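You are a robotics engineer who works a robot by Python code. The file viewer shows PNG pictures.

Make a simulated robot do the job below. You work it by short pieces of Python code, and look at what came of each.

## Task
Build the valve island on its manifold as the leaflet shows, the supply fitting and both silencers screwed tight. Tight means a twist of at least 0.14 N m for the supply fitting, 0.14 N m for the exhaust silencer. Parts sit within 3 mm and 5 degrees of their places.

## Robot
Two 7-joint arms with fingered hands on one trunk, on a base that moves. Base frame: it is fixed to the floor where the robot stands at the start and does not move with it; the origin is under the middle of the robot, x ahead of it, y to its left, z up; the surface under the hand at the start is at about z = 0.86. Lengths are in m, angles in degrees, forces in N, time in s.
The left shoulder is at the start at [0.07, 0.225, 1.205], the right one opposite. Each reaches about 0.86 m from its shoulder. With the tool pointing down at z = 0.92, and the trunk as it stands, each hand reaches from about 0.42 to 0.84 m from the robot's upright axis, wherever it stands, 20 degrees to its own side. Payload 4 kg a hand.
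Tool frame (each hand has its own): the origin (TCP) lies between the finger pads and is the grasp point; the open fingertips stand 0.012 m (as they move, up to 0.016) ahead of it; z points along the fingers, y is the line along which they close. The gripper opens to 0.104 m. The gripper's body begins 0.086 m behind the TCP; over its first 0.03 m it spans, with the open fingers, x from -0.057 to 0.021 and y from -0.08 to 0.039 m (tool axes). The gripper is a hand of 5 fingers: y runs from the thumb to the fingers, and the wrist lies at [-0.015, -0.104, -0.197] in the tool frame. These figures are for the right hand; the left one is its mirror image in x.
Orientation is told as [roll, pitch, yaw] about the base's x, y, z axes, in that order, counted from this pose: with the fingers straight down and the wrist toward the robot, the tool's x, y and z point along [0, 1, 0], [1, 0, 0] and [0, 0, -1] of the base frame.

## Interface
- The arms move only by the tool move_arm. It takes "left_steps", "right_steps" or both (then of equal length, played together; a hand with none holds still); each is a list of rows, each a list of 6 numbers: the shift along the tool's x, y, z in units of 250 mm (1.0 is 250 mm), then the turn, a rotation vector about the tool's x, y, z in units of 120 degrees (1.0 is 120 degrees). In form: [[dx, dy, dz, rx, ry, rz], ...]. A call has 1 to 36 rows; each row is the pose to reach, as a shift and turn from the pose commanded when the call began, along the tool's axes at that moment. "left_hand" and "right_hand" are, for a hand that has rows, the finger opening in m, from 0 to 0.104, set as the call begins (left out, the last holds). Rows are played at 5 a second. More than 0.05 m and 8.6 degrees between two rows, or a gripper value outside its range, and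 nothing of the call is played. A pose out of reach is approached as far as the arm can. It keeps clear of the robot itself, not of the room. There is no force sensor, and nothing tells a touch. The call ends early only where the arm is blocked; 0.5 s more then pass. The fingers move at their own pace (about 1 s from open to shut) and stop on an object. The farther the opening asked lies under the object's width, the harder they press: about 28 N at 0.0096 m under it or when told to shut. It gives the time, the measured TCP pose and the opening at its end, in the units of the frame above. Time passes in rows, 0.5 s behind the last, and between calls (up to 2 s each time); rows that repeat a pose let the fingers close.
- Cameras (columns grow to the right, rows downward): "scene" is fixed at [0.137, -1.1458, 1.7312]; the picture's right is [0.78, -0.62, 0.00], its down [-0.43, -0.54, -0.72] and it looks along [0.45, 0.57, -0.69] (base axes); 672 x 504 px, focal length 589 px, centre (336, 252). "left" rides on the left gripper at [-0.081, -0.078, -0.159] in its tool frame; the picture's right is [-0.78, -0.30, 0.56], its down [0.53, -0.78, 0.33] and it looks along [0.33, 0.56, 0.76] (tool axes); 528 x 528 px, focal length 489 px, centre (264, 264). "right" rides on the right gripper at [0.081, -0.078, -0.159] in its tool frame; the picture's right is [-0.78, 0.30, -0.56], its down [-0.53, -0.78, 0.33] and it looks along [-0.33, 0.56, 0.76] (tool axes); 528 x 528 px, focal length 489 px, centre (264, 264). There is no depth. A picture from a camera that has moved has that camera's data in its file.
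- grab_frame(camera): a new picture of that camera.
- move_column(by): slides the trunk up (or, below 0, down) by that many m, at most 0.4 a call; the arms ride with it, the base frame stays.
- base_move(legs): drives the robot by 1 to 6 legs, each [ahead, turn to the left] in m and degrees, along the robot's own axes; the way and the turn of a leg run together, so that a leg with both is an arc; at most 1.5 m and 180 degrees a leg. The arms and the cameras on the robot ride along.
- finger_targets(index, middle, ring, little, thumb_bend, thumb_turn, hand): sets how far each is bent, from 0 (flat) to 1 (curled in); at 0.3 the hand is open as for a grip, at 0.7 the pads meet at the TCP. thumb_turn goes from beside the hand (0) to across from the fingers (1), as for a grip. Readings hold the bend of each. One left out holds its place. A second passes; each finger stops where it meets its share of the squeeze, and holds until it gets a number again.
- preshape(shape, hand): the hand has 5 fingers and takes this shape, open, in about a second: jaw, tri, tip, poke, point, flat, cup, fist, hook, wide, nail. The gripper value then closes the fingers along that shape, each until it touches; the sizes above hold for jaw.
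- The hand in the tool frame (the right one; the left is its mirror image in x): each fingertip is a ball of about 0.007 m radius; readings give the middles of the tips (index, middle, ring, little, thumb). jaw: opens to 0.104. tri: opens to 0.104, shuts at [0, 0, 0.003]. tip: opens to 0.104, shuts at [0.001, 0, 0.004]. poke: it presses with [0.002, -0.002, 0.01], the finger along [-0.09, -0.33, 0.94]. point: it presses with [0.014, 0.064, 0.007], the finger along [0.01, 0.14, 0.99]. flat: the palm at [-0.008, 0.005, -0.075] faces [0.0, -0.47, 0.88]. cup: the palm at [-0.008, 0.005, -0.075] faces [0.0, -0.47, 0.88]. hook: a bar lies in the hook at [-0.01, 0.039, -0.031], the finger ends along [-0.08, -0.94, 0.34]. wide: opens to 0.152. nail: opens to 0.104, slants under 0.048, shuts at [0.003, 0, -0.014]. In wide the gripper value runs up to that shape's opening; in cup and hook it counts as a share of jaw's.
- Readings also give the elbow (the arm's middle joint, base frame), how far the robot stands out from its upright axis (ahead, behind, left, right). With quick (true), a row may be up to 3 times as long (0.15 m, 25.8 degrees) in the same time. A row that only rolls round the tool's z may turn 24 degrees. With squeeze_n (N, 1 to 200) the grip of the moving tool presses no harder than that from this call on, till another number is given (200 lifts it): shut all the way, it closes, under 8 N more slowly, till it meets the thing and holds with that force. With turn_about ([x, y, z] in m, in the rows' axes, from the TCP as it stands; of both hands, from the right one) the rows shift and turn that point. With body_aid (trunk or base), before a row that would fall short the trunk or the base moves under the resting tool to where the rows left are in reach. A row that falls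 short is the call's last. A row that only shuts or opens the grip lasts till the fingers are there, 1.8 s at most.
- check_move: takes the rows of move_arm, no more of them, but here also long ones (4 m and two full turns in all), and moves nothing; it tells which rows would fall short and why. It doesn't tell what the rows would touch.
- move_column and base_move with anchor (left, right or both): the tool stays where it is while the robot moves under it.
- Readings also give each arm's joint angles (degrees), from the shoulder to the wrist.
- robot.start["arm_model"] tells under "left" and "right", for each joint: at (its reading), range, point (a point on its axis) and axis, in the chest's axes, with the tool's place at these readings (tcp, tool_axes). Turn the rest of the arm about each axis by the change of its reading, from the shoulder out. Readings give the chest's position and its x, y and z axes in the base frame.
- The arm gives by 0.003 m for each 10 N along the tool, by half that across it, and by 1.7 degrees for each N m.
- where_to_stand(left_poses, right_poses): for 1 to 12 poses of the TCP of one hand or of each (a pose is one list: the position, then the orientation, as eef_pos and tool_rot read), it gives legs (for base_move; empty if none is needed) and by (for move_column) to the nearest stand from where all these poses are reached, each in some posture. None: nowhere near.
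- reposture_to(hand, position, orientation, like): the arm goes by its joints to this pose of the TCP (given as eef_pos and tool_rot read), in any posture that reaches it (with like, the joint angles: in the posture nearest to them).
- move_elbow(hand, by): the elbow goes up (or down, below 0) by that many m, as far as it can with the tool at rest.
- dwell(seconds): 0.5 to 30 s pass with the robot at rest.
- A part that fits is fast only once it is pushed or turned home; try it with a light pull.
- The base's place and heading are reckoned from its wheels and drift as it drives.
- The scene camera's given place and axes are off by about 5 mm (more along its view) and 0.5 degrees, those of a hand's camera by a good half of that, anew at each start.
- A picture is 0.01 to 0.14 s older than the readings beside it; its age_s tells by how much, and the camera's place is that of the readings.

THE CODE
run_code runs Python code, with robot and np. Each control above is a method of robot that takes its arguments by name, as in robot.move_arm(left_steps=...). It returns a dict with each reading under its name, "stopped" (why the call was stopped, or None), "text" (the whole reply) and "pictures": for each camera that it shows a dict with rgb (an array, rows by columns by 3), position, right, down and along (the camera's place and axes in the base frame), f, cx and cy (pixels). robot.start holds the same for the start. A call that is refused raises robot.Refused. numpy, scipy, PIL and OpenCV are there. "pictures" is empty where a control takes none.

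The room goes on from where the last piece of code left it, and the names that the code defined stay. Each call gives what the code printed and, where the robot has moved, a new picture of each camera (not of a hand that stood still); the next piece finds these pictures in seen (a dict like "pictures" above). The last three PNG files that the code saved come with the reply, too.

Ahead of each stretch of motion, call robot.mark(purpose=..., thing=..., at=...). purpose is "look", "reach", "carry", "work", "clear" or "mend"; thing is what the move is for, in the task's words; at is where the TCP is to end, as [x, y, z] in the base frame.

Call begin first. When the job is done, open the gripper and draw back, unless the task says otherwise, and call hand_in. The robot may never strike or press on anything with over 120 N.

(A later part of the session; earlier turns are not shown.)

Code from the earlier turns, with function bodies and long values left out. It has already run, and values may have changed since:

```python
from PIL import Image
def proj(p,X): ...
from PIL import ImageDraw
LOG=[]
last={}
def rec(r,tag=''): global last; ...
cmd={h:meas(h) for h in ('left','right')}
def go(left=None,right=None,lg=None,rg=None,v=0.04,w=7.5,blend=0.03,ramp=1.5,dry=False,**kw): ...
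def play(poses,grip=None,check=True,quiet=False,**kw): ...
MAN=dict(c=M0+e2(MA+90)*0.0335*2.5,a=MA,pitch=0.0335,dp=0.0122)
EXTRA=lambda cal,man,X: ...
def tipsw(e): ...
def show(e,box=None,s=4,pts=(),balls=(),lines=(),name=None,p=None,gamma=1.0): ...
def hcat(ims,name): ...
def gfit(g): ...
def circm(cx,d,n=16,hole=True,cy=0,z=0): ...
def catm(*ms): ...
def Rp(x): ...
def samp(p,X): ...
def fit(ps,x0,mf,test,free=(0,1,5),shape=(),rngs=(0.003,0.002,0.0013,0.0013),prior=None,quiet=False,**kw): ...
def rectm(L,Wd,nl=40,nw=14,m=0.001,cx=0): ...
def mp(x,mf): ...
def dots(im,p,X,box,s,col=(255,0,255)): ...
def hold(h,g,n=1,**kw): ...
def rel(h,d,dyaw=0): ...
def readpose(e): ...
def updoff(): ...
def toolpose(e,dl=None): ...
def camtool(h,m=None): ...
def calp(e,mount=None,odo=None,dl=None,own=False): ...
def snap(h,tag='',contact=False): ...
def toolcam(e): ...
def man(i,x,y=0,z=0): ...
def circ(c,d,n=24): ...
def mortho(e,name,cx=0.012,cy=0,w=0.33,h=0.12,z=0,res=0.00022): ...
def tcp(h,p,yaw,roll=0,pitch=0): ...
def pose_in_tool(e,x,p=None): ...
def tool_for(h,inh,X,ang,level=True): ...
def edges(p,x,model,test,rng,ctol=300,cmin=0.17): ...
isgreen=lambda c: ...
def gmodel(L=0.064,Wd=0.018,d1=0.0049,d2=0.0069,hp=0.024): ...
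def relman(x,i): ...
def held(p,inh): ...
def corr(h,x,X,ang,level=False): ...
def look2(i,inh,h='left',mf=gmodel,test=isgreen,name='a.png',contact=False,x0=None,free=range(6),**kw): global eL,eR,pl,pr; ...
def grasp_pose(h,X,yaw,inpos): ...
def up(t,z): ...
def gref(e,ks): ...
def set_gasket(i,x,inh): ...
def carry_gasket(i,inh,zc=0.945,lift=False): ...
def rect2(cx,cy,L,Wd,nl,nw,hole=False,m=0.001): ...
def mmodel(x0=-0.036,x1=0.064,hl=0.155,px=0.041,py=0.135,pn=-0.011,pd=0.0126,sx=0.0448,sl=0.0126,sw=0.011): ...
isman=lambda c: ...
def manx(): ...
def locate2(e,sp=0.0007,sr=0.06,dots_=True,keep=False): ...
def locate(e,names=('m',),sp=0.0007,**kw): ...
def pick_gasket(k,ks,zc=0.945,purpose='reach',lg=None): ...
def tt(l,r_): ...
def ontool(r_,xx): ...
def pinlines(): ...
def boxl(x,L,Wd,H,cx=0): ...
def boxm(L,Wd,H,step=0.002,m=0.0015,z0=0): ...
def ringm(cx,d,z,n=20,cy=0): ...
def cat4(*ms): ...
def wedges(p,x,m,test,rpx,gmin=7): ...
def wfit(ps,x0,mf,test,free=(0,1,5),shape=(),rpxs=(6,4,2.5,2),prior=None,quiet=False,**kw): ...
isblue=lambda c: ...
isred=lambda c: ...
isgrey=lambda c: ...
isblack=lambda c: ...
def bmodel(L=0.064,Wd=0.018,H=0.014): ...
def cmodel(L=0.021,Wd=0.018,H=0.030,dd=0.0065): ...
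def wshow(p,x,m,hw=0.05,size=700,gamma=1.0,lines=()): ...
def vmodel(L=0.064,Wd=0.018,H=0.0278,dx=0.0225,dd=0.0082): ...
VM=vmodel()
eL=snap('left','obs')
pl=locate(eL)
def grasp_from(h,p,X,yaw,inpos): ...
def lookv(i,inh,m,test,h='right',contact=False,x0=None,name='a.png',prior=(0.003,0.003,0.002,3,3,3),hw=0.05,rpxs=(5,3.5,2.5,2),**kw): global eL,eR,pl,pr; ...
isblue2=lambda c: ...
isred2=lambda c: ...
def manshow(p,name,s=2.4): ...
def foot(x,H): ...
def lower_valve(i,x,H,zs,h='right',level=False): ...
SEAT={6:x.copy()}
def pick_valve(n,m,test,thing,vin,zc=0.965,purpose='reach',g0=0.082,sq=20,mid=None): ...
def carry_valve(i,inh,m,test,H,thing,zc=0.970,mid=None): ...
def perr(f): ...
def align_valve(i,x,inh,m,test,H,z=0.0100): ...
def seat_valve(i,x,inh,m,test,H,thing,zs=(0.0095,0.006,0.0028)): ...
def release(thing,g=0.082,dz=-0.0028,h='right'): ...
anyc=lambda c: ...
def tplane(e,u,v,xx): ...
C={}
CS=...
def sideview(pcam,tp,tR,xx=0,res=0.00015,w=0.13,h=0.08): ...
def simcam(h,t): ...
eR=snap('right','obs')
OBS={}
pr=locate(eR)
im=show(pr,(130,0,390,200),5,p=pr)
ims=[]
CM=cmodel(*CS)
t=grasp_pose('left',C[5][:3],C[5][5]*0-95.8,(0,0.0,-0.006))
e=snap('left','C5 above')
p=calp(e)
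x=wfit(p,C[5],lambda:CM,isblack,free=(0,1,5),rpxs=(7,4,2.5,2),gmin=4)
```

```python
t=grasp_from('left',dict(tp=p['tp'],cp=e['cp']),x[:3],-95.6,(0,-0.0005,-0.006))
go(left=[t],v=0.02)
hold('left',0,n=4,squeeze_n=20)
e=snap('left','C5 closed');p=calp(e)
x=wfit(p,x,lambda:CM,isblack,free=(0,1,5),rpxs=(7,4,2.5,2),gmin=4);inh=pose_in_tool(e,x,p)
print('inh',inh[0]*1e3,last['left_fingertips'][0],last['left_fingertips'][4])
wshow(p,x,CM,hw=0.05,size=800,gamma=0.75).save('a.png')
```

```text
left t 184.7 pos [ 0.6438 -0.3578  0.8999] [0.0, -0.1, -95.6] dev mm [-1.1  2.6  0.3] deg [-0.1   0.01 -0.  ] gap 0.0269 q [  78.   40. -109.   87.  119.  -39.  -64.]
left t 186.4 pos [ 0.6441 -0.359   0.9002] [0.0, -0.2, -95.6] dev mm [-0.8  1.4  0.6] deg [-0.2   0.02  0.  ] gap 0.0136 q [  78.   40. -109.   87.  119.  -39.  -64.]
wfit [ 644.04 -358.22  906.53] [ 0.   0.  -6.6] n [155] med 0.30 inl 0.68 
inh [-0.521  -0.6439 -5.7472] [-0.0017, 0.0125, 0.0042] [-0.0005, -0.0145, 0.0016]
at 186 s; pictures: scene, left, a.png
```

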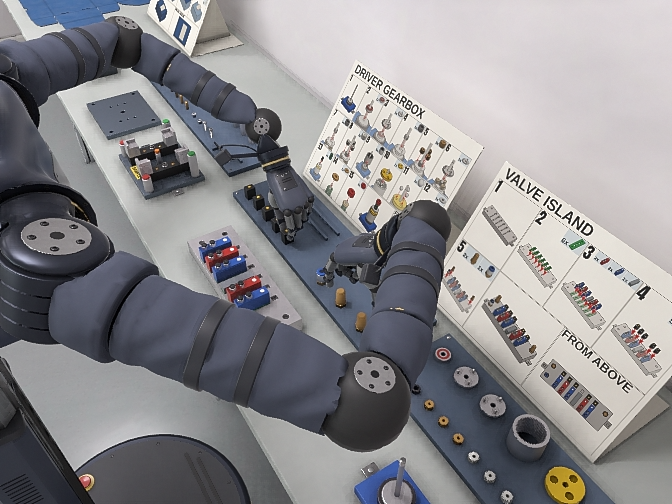

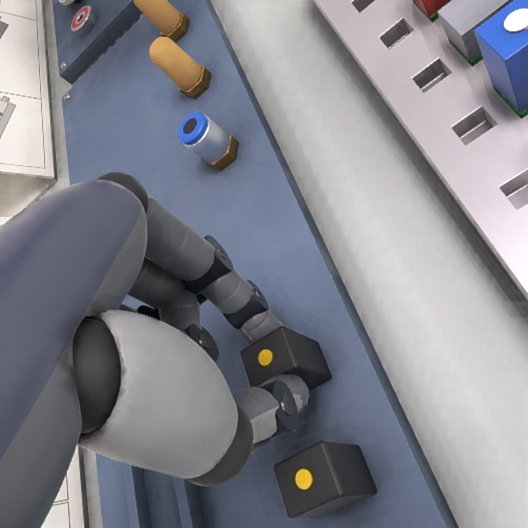

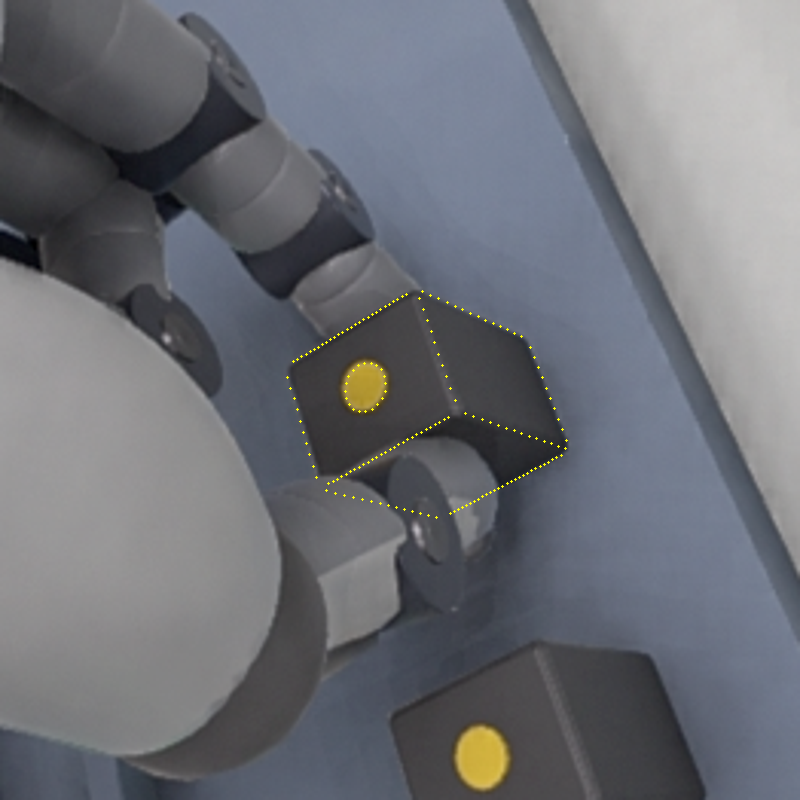

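```python
SX=0.0448;CH=0.0296
def relsock(x,i):
    f=relman(foot(x,CH),i);f[0]-=SX*1e3;return f
t=tool_for('left',inh,man(6,SX+0.002,0,0.015+CH),MAN['a'],False)
robot.mark(purpose='carry',thing='coil',at=list(map(float,t[0]-[0,0,0.015])))
go(left=[up(cmd['left'],0.925),up(cmd['left'],0.95),up(t,0.95),t],v=0.03,blend=0.015)
x=lookv(6,inh,CM,isblack,h='left',gmin=4,hw=0.04);print('foot',relsock(x,6))
```

```text
left t 189.1 pos [ 0.5248 -0.4903  0.9339] [0.0, 0.0, -95.2] dev mm [-0.2  1.4  1. ] deg [ 0.    0.   -0.31] gap 0.0136 q [  93.   22. -126.  108.   83.  -20.   -4.]
loc2 left 73 med 0.21 0 [-0.37  0.13 -0.49 -0.05  0.03  0.06]
loc2 right 80 med 0.11 0 [ 0.29  1.15  0.52  0.01  0.   -0.02]
wfit [ 523.11 -489.08  940.46] [ 3.77  0.47 -5.97] n [141, 129] med 0.44 inl 0.54 
rel [45.75  0.6  45.35  3.77  0.47 -0.08] true-cmd [-0.99  1.49  0.51] inh [-1.   -1.04 -7.04]
foot [ 0.71  2.55 15.81  3.77  0.47 -0.08]
at 189 s; pictures: scene, left, a.png
```

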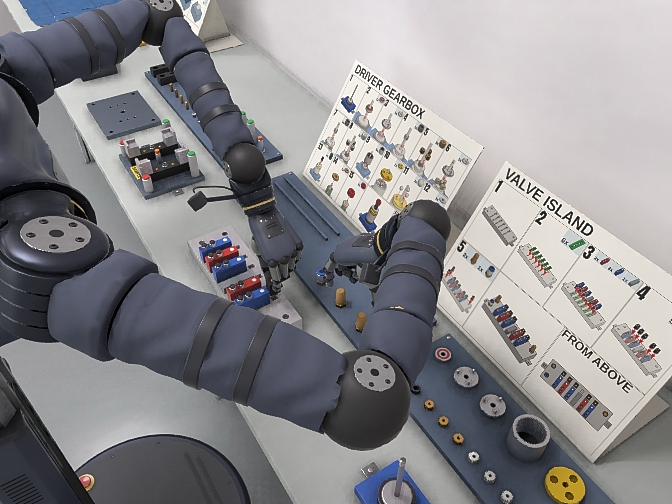

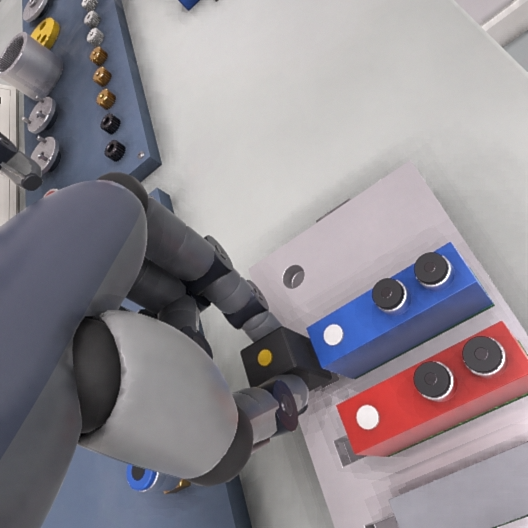

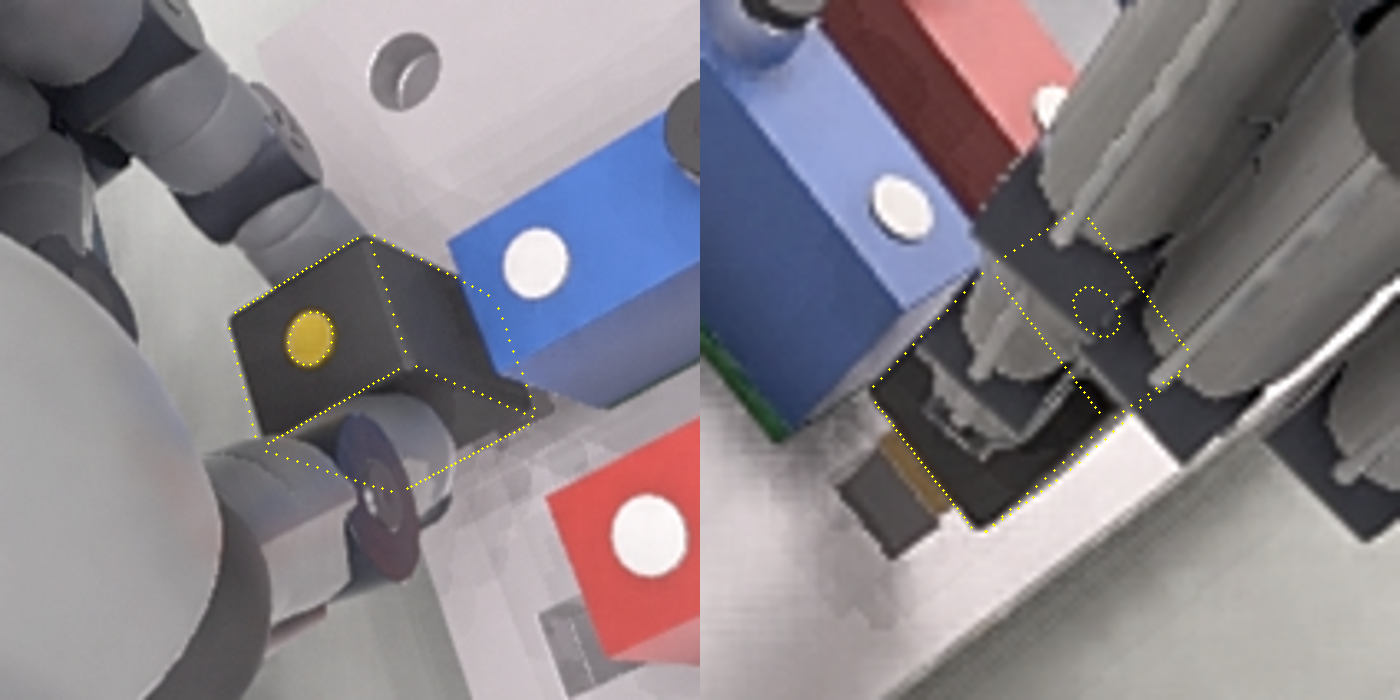

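```python
e0=[l for l in LOG if l['tag']=='C5 closed'][0]
def rawcrop(e,box,s,g=0.7):
    a=(255*(e['rgb']/255.)**g).astype(np.uint8);return Image.fromarray(a).crop(box).resize(((box[2]-box[0])*s,(box[3]-box[1])*s),Image.BICUBIC)
b=(232,315,347,430)
i0=rawcrop(e0,b,7);i1=rawcrop(eL,b,7)
for im in (i0,i1):
    d=ImageDraw.Draw(im,'RGBA')
    for k in range(0,805,70): d.line([k,0,k,805],fill=(255,255,0,70));d.line([0,k,805,k],fill=(255,255,0,70))
hcat([i0,i1],'a.png')
u=proj(pr,foot(x,CH)[:3]);b2=(int(u[0])-35,int(u[1])-35,int(u[0])+35,int(u[1])+35);print(b2)
rawcrop(eR,b2,14,0.6).save('b.png')
print(last['left_fingertips'])
```

```text
(204, 121, 274, 191)
[[-0.0017, 0.0125, 0.0042], [0.0076, -0.0019, -0.0591], [0.025, -0.0042, -0.0663], [0.0371, -0.0064, -0.0697], [-0.0005, -0.0145, 0.0016]]
at 189 s; pictures: a.png, b.png
```

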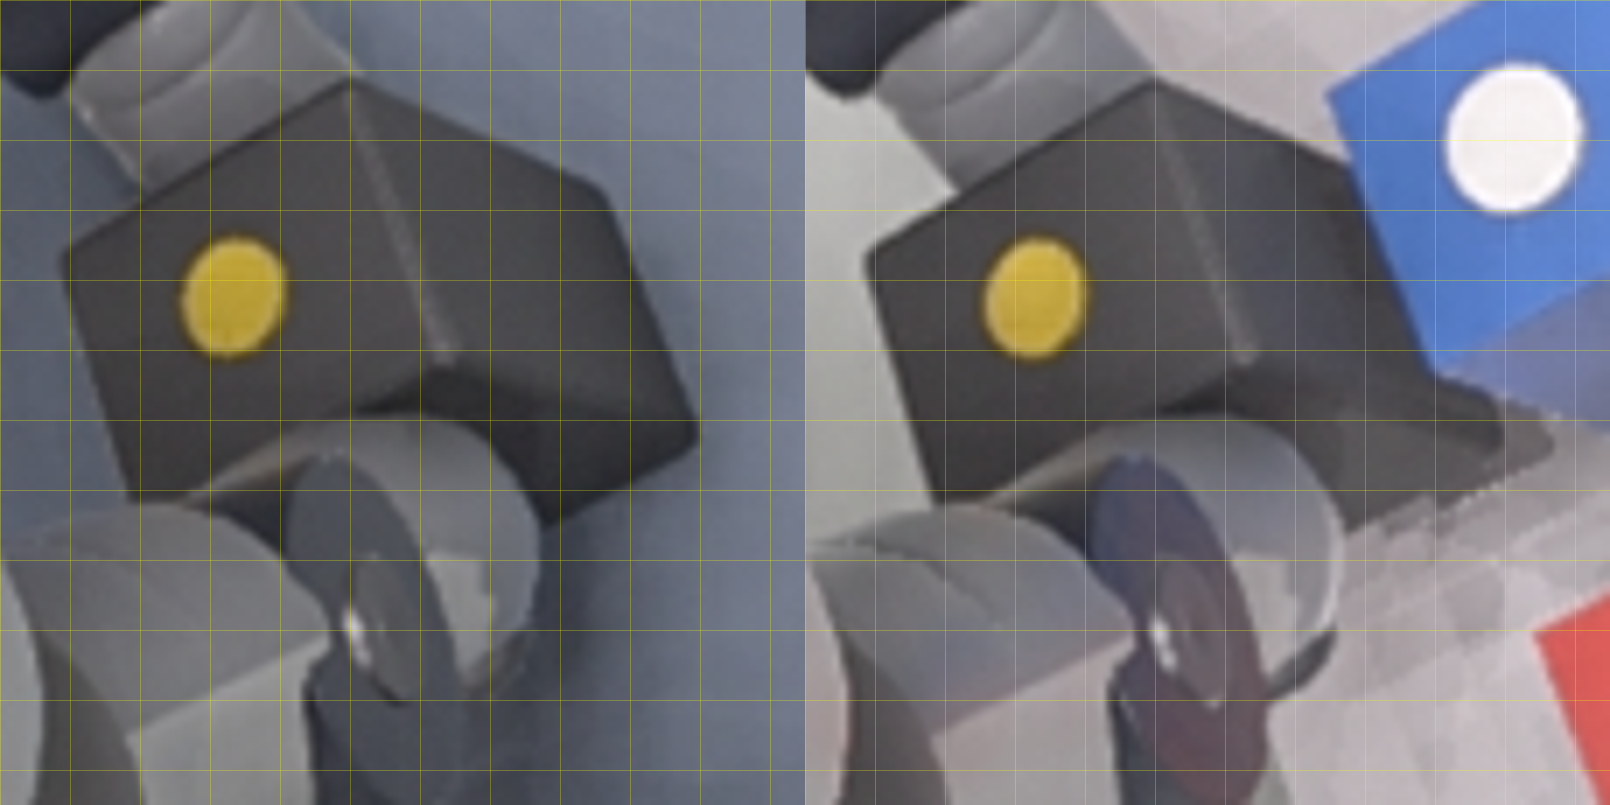

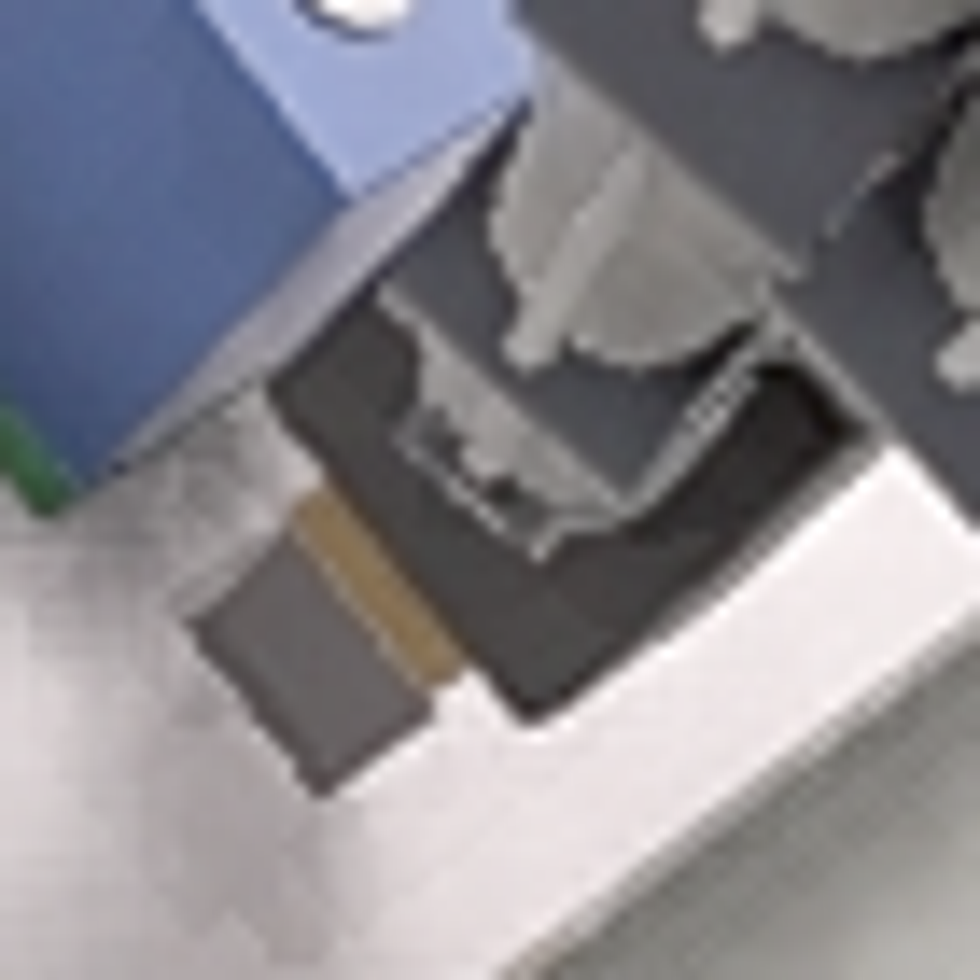

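```python
pl0=dict(pl);pl0['rgb']=e0['rgb']
x0=held(pl,inh);print(relsock(x0,6))
for ps in ([pl0],[pl0,pr]):
    xx=wfit(ps,x0,lambda:CM,isblack,free=range(6),prior=(0.003,0.003,0.002,3,3,3),rpxs=(4,3,2.5,2),gmin=4);print(relsock(xx,6),pose_in_tool(None,xx,pl)[0]*1e3)
def wobs(p,x,m,ob,hw=0.03,size=800,gamma=0.7):
    u=proj(p,x[:3]-[0,0,0.012]);h=int(hw*p['f']/((x[:3]-p['position'])@p['along']));b=(int(u[0])-h,int(u[1])-h,int(u[0])+h,int(u[1])+h);s_=size/2/h
    R=Rp(x);X=m[0]@R.T+x[:3];v=p['position']-X;vis=np.maximum(((m[2]@R.T)*v).sum(1),((m[3]@R.T)*v).sum(1))>0
    im=dots(show(p,b,s_,p=p,gamma=gamma),p,X[vis],b,s_,(255,255,0));d=ImageDraw.Draw(im)
    for E in ob[1]:
        a,c=(E[0]-b[0])*s_,(E[1]-b[1])*s_;d.ellipse([a-1.5,c-1.5,a+1.5,c+1.5],fill=(255,0,0))
    return im
hcat([wobs(p_,xx,CM,o) for p_,o in zip([pl0,pr],wfit.ob)],'a.png')
```

```text
[ 1.44  0.27 14.46  0.11 -0.   -0.17]
wfit [ 524.31 -490.74  937.28] [ 1.26  0.27 -5.88] n [157] med 0.24 inl 0.74 
[ 2.18 -0.27 12.57  1.26  0.27  0.01] [ 0.3489  0.4991 -3.8529]
wfit [ 523.45 -489.49  939.29] [ 0.21 -0.13 -6.14] n [155, 122] med 0.50 inl 0.51 
[ 1.4   0.34 14.57  0.21 -0.13 -0.25] [-0.6247 -0.6622 -5.8593]
at 189 s; pictures: a.png
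```

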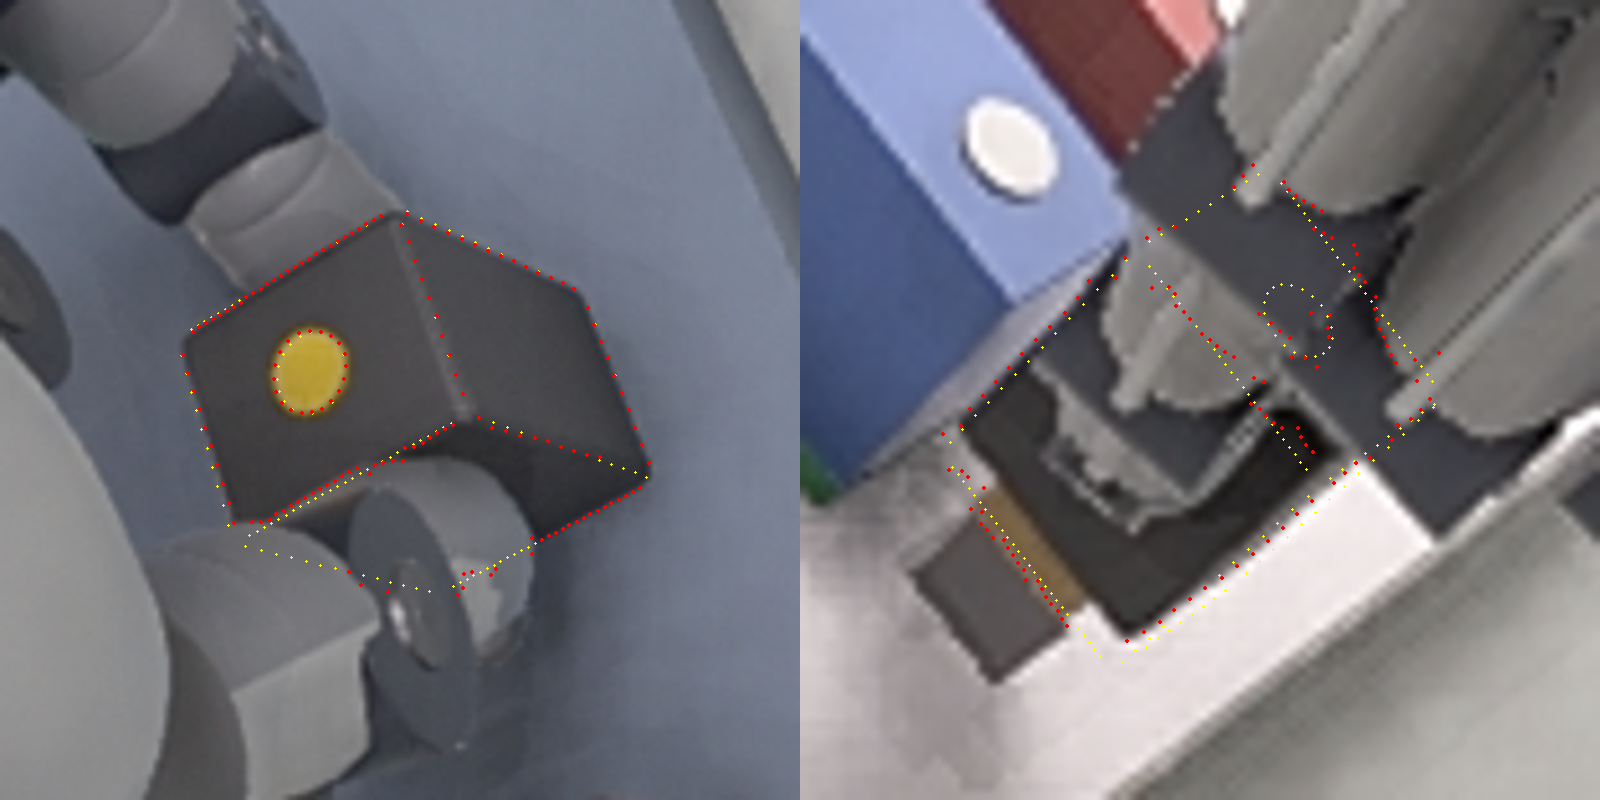

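```python
_wedges0=wedges
def wedges(p,x,m,test,rpx,gmin=7):
    idx,E=_wedges0(p,x,m,p.get('test',test),rpx,gmin)
    if 'mask' in p and len(idx):
        k=p['mask'](m[0][idx]);idx,E=idx[k],E[k]
    return idx,E
prm=dict(pr);prm['mask']=lambda P:(P[:,2]<-0.014)
plm=dict(pl0);plm['mask']=lambda P:~((P[:,1]>0.008)&(P[:,0]>-0.003))
x1=x0.copy();x1[:3]+=[-0.0005,0.0005,0.001]
xx=wfit([plm,prm],x1,lambda:CM,isblack,free=range(6),prior=(0.003,0.003,0.002,3,3,3),rpxs=(3,2.5,2,2),gmin=4);print(relsock(xx,6),pose_in_tool(None,xx,pl)[0]*1e3)
hcat([wobs(p_,xx,CM,o) for p_,o in zip([pl0,pr],wfit.ob)],'a.png')
print(SEAT.keys() if isinstance(SEAT,dict) else SEAT)
```

```text
wfit [ 522.67 -488.29  941.28] [-0.34 -0.47 -5.29] n [121, 42] med 0.17 inl 0.80 
[ 0.68  1.17 16.56 -0.34 -0.47  0.59] [-1.5072 -1.7878 -7.8548]
dict_keys([6, 5, 4, 3, 2, 1])
at 189 s; pictures: a.png
```

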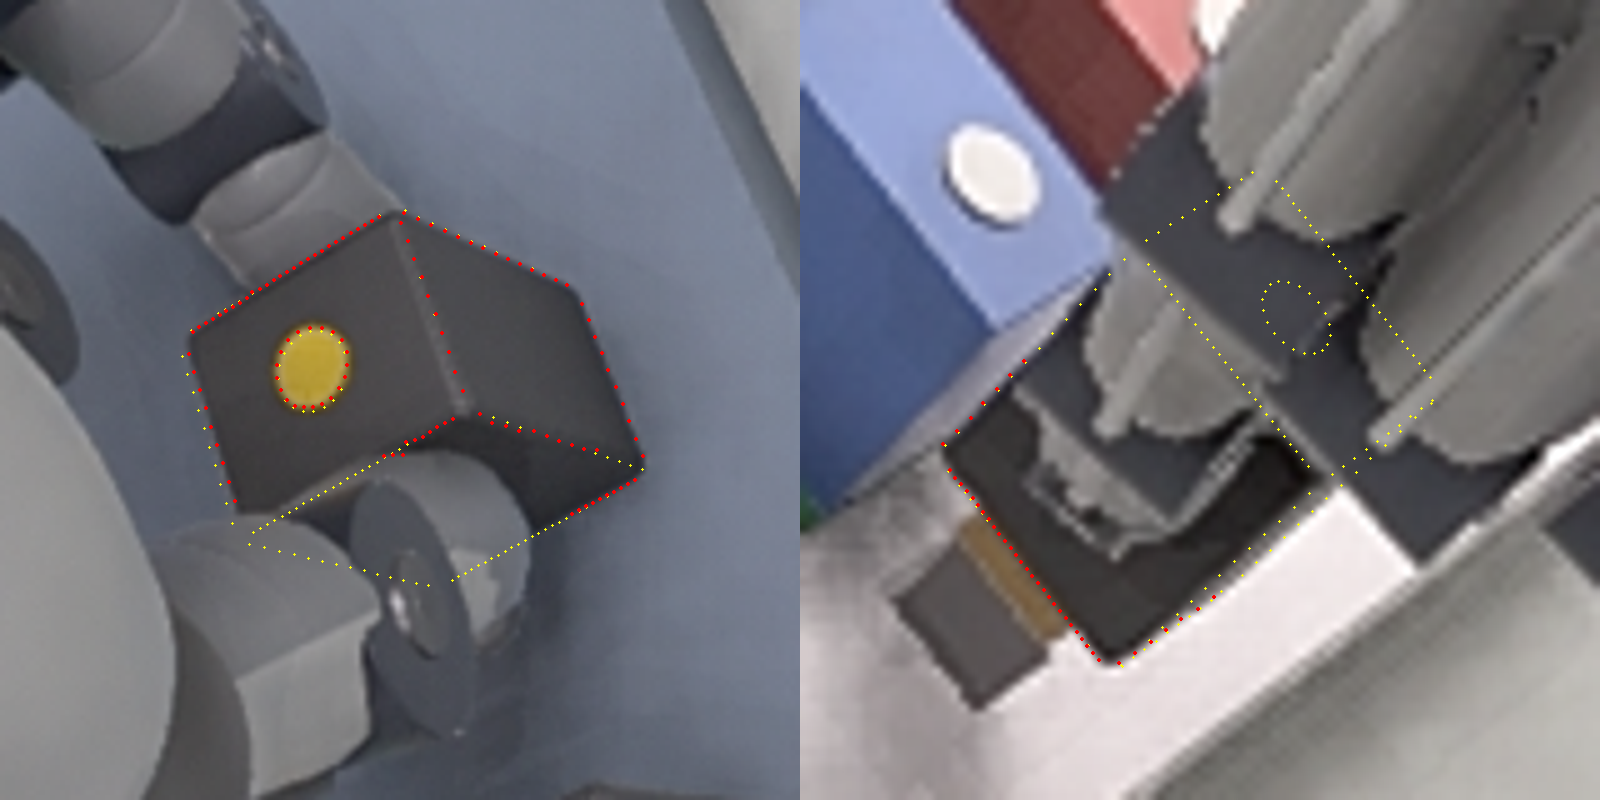

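```python
def sockl(i): return np.array([man(i,SX+a*0.0063,b*0.0054) for a,b in ((-1,-1),(1,-1),(1,1),(-1,1),(-1,-1))])
print({k:relman(v,k) for k,v in SEAT.items()})
def ovl(p,box,s):
    im=show(p,box,s,p=p,gamma=0.9,lines=[sockl(i) for i in range(1,7)]+[circ(man(3.5,0.0409,-0.1352),0.0127)])
    for k in (6,5):
        xv=SEAT[k].copy();xv[:3]=man(k,0,0,0.0314);xv[3:]=[0,0,MAN['a']];R=Rp(xv);X=VM[0]@R.T+xv[:3];v=p['position']-X;vis=np.maximum(((VM[2]@R.T)*v).sum(1),((VM[3]@R.T)*v).sum(1))>0
        dots(im,p,X[vis],box,s,(255,255,0))
    return im
ovl(pl,(240,228,528,528),4).save('a.png');ovl(pr,(130,30,290,220),6).save('b.png')
```

```text
{6: array([-0.21, -0.13, 31.51,  0.45, -0.38,  0.3 ]), 5: array([-0.34, -0.05, 31.62,  0.2 ,  0.39, -0.07]), 4: array([-0.29, -0.07, 17.43, -0.08,  0.32,  0.2 ]), 3: array([-0.19, -0.23, 31.37,  0.43,  0.34,  0.06]), 2: array([-0.39, -0.12, 31.47,  0.22,  0.09, -0.57]), 1: array([-0.21, -0.01, 31.65,  0.06,  0.56, -0.19])}
at 189 s; pictures: a.png, b.png
```

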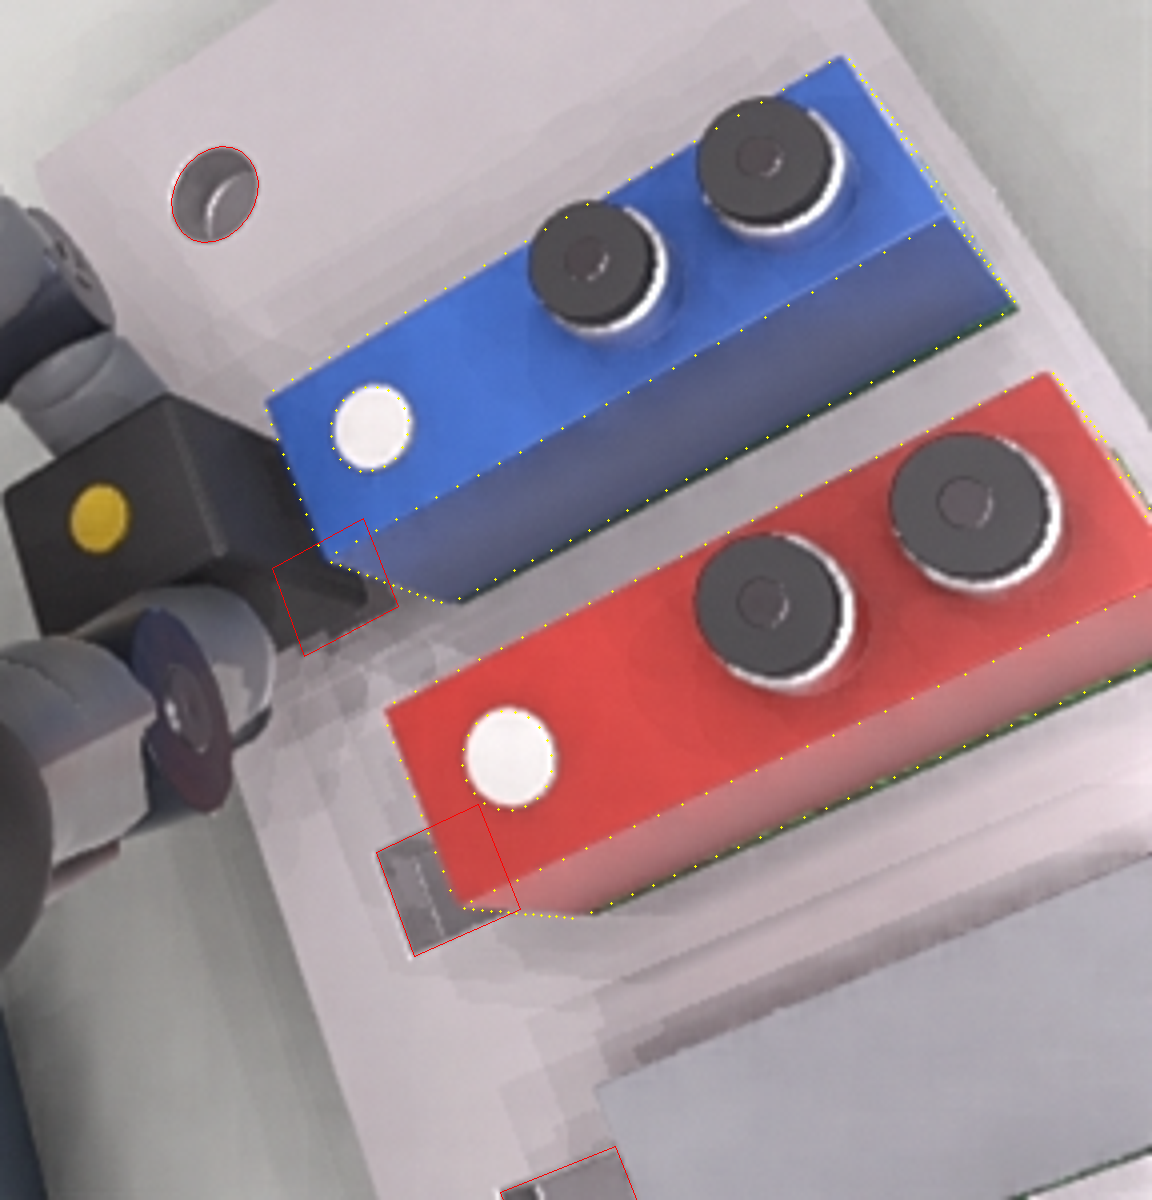

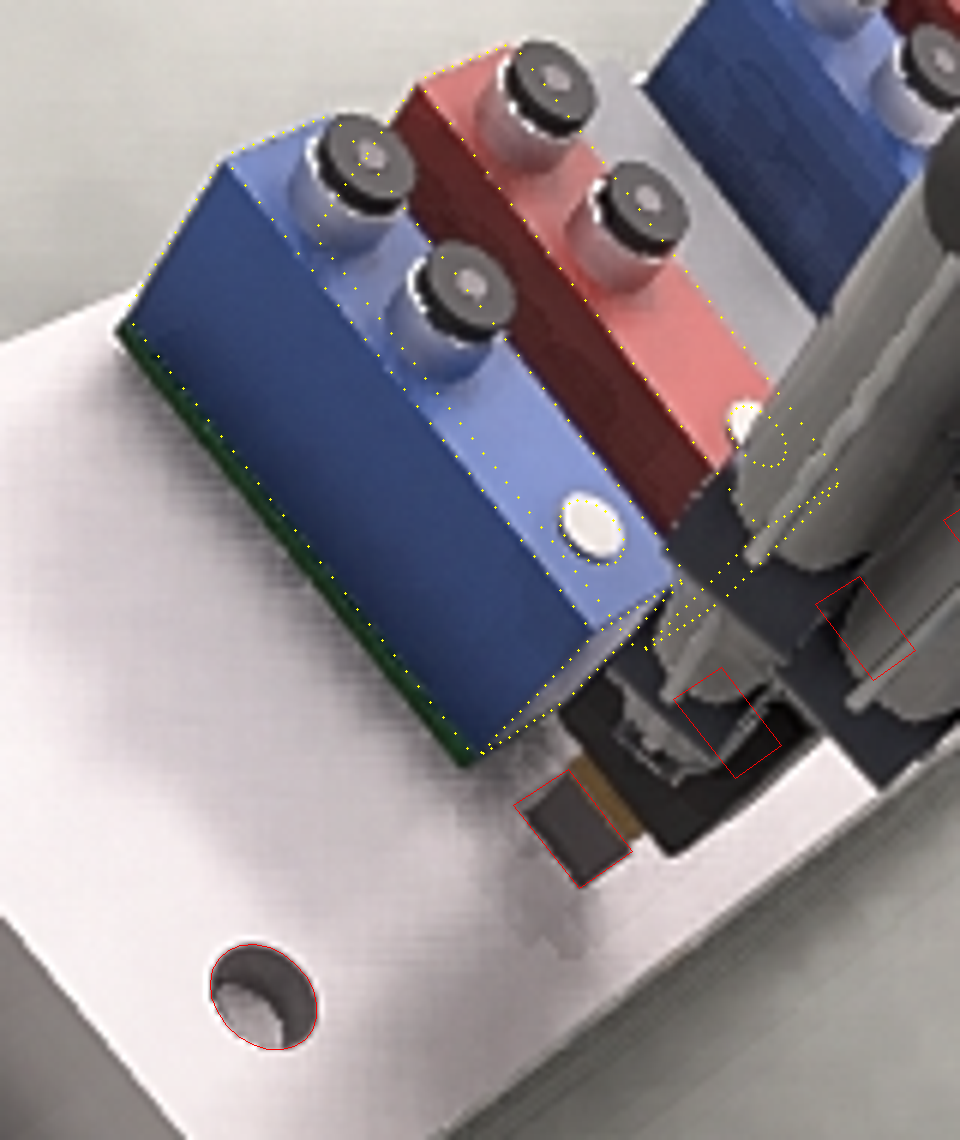

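```python
ea=[l for l in LOG if l['tag']=='C5 above'][0]
pa=locate(ea,sp=0.001);p0=locate(e0,sp=0.001)
print('tp-cp',(pa['tp']-ea['cp'])*1e3,(p0['tp']-e0['cp'])*1e3)
mk=lambda P:~((P[:,1]>0.008)&(P[:,0]>-0.003))
for nm,p_ in (('above',pa),('closed',p0)):
    for k in (4,5):
        q=dict(p_)
        if k==5:q['mask']=mk
        for fr in ((0,1,5),range(6)):
            y=wfit(q,C[k],lambda:CM,isblack,free=fr,rpxs=(4,3,2.5,2),gmin=4,quiet=False);print(nm,k,np.round((y-C[k])[:3]*1e3,2))
y=wfit([pa,p0],C[4],cmodel,isblack,free=(0,1,2,5),shape=CS,rpxs=(4,3,2.5,2),gmin=4)
# manifold-free position of the coils seen by the right camera
for k in (1,2,3): print(k,proj(pr,C[k][:3]))
```

```text
loc2 left 103 med 0.34 0 [-0.59 -0.63 -1.23  0.03 -0.01 -0.03]
loc2 left 92 med 0.22 0 [-0.21  0.25 -0.51  0.01 -0.01  0.01]
tp-cp [-1.0527  0.4497 -0.279 ] [-0.5801  1.7634  0.6984]
wfit [ 648.06 -313.82  906.53] [ 0.    0.   -6.26] n [174] med 0.50 inl 0.50 
above 4 [-0.23 -0.27  0.  ]
wfit [ 646.34 -312.99  911.27] [-0.27 -0.56 -6.01] n [168] med 0.18 inl 0.76 
above 4 [-1.95  0.56  4.75]
wfit [ 643.47 -358.9   906.53] [ 0.    0.   -4.86] n [120] med 0.19 inl 0.79 
above 5 [-0.2  -0.39  0.  ]
wfit [ 644.27 -360.1   904.17] [ 0.81  0.37 -5.27] n [121] med 0.15 inl 0.88 
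above 5 [ 0.59 -1.6  -2.36]
wfit [ 648.48 -312.91  906.53] [ 0.    0.   -6.85] n [171] med 0.56 inl 0.48 
closed 4 [0.19 0.64 0.  ]
wfit [ 646.86 -312.08  910.52] [-0.36 -0.43 -5.98] n [171] med 0.26 inl 0.64 
closed 4 [-1.43  1.47  4.  ]
wfit [ 643.64 -357.66  906.53] [ 0.    0.   -6.21] n [122] med 0.21 inl 0.77 
closed 5 [-0.03  0.84  0.  ]
wfit [ 643.9  -358.15  905.7 ] [ 0.25 -0.15 -6.25] n [122] med 0.20 inl 0.81 
closed 5 [ 0.23  0.35 -0.83]
wfit [ 646.22 -312.57  910.68] [ 0.    0.   -5.77] n [156, 152] med 0.30 inl 0.64 [20.4  16.17 28.83  5.93]
1 [456.4613 122.6539]
2 [444.0843 136.9585]
3 [430.4169 153.0868]
at 189 s; pictures: none, as the robot has not moved
```

```python
def plugl(x,Px=0.012,Py=0.010,Lp=0.007):
    R=Rp(x);c=lambda a,b,z:x[:3]+R@[a*Px/2,b*Py/2,-CH-z]
    return [np.array([c(-1,-1,0),c(-1,-1,Lp),c(1,-1,Lp),c(1,-1,0)]),np.array([c(1,-1,Lp),c(1,1,Lp),c(1,1,0)])]
ims=[]
for Lp in (0.006,0.007,0.008):
    ims.append(show(pr,(210,135,255,185),12,p=pr,gamma=0.7,lines=plugl(xx,Lp=Lp)+[sockl(6)]))
hcat(ims,'a.png')
```

```text
at 189 s; pictures: a.png
```

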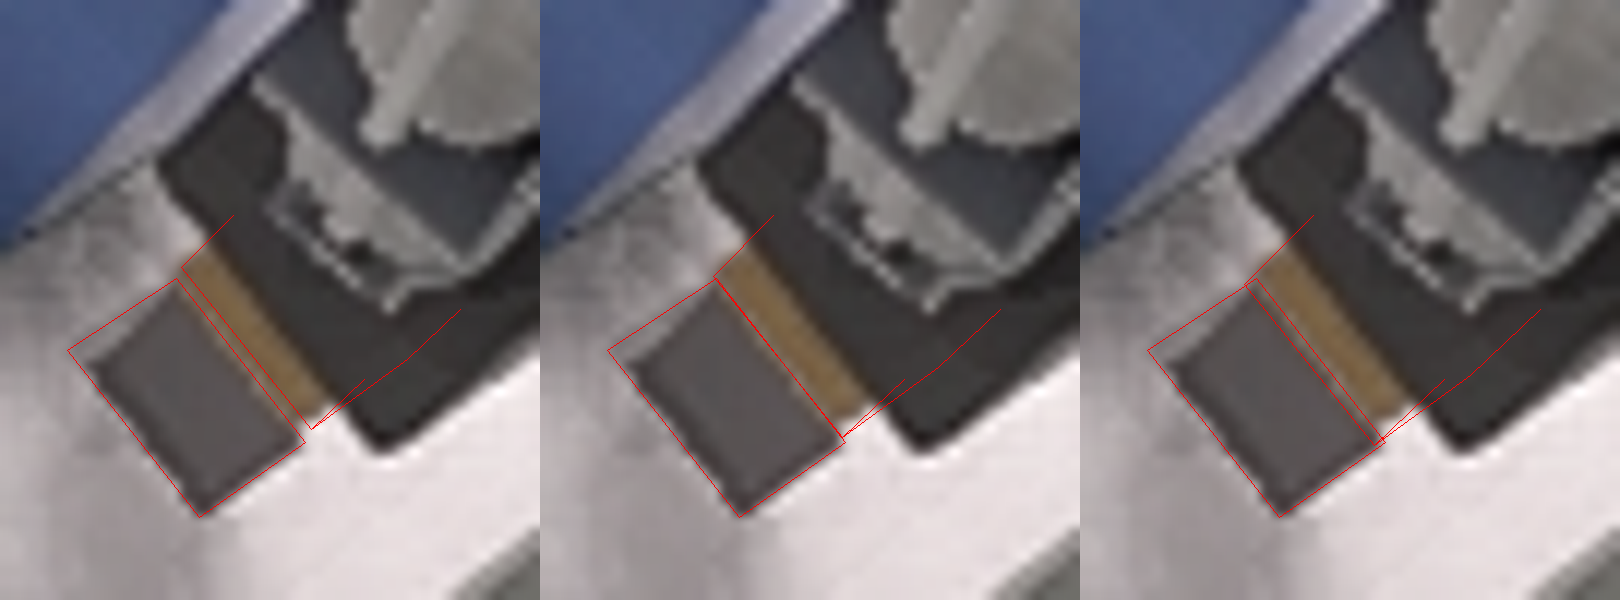

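```python
mkL=lambda P:~((P[:,1]>0.008)&(P[:,0]>-0.003))&~((P[:,0]<-0.008)&(P[:,2]<-0.006))
mkR=lambda P:(P[:,2]<-0.014)
def lookc(i,inh,x0=None,contact=False,name='a.png',ml=mkL,mr=mkR,prior=(0.003,0.003,0.002,2,2,2),rpxs=(4,3,2.5,2),snapit=True):
    global eL,eR,pl,pr
    if snapit:
        eL=snap('left','K%d'%i,contact);eR=snap('right','K%d'%i)
    pl=locate(eL,sp=0.002 if contact else 0.001);pr=locate(eR,sp=0.001);pl['mask']=ml;pr['mask']=mr
    if x0 is None: x0=held(pl,inh)
    x=wfit([pl,pr],x0,lambda:CM,isblack,free=range(6),prior=prior,rpxs=rpxs,gmin=4)
    print('foot',relsock(x,i),'pred',relsock(x0,i)[:3],'true-cmd',np.round((pl['tp']-pl['cp'])*1e3,2),'inh',np.round(pose_in_tool(None,x,pl)[0]*1e3,2))
    hcat([wobs(p_,x,CM,o,hw=0.035) for p_,o in zip([pl,pr],wfit.ob)],name);return x
def lower_coil(i,x,zs,level=False):
    f=foot(x,CH);play({'left':[corr('left',f,man(i,SX,0,z),MAN['a'],level) for z in zs]})
inh=pose_in_tool(None,xx,pl)
lower_coil(6,xx,(0.013,0.010,0.0075,0.0045))
x=lookc(6,inh,contact=True)
```

```text
left t 190.3 pos [ 0.524  -0.4909  0.9223] [-0.1, 0.1, -95.7] dev mm [-0.2  1.9  1.4] deg [ 0.11  0.09 -0.22] gap 0.0137 q [  92.   21. -127.  107.   84.  -18.   -5.]
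loc2 left 61 med 0.23 0 [ 0.24 -0.73 -0.05 -0.06  0.04  0.08]
loc2 right 68 med 0.13 0 [ 0.6   0.53  0.55  0.01  0.01 -0.02]
wfit [ 523.3  -490.68  929.15] [ 1.06  1.17 -5.68] n [89, 42] med 0.22 inl 0.64 
foot [ 0.7  -0.42  4.44  1.06  1.17  0.21] pred [ 1.14 -0.7   5.13] true-cmd [0.11 0.65 1.13] inh [-1.14 -1.39 -7.16]
at 190 s; pictures: scene, left, a.png
```

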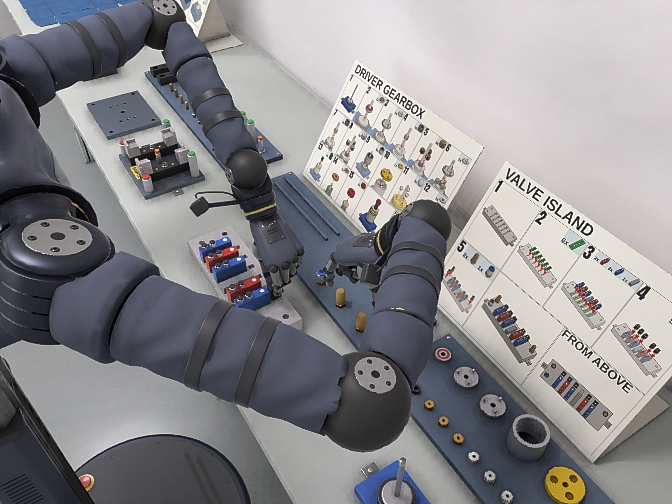

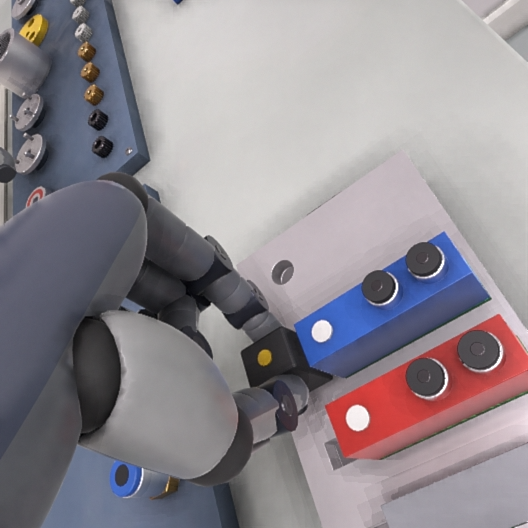

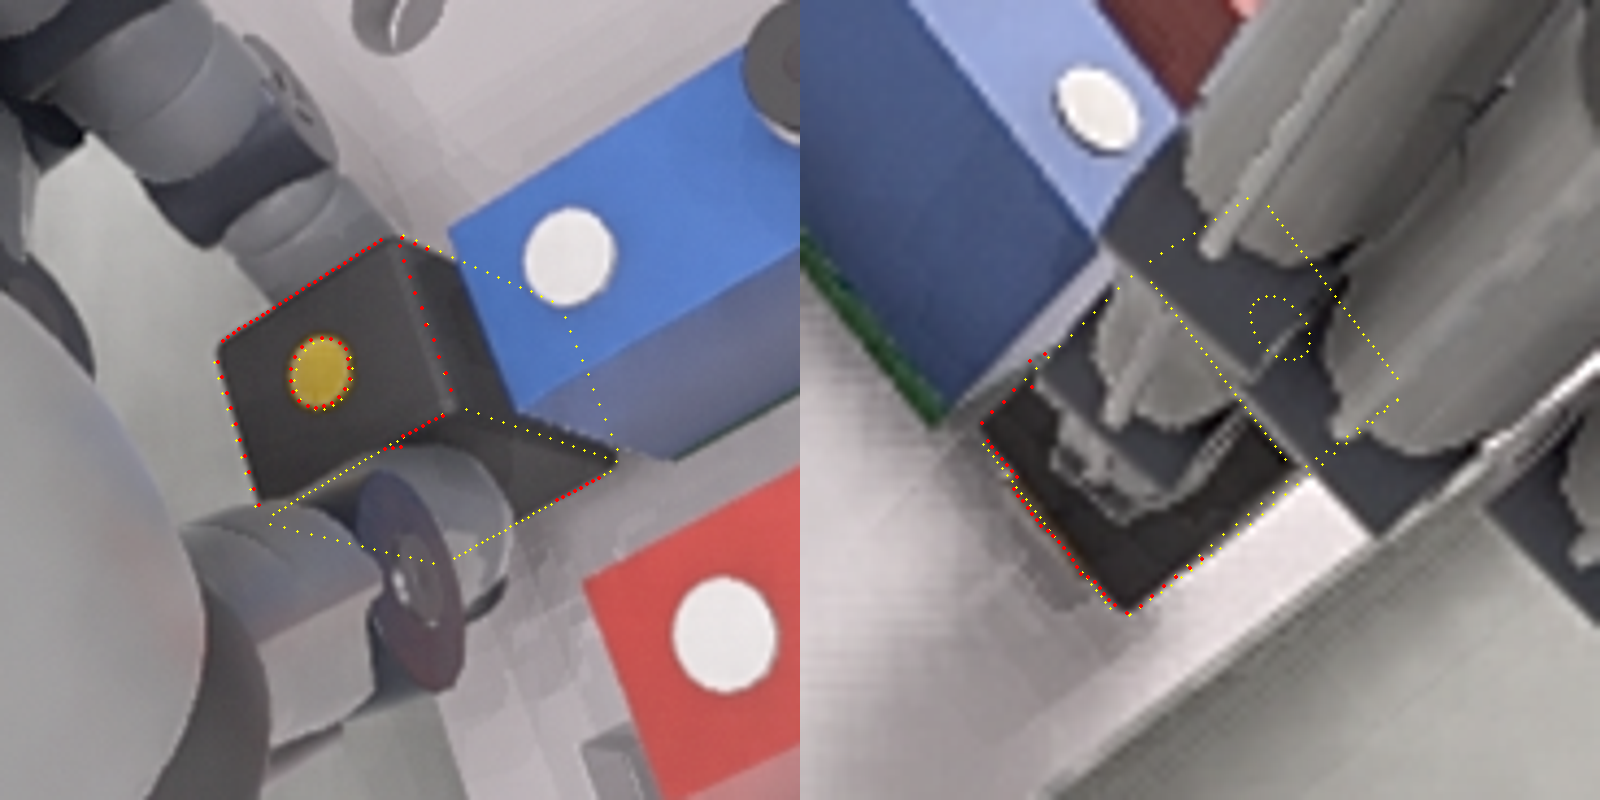

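```python
robot.mark(purpose='work',thing='coil',at=list(map(float,cmd['left'][0]-[0,0,0.008])))
inh=pose_in_tool(None,x,pl)
play({'left':[rel('left',[-0.0002,0,z]) for z in (-0.0025,-0.0047)]})
x=lookc(6,inh,contact=True)
```

```text
left t 191.2 pos [ 0.5231 -0.4909  0.9172] [-0.1, 0.0, -95.7] dev mm [-0.9  1.9  1. ] deg [ 0.01  0.1  -0.22] gap 0.0137 q [  90.   22. -125.  106.   82.  -19.   -5.]
loc2 left 58 med 0.20 0 [ 0.23 -0.8  -0.53 -0.05  0.03  0.06]
loc2 right 72 med 0.15 0 [-0.15  0.9   0.1  -0.    0.01 -0.03]
wfit [ 522.16 -489.67  925.03] [ 0.44  0.33 -5.79] n [87, 42] med 0.13 inl 0.78 
foot [-0.11  0.15  0.32  0.44  0.33  0.1 ] pred [-0.41  0.16 -0.31] true-cmd [-0.74  1.38  1.09] inh [-1.27 -1.64 -7.79]
at 191 s; pictures: scene, left, a.png
```

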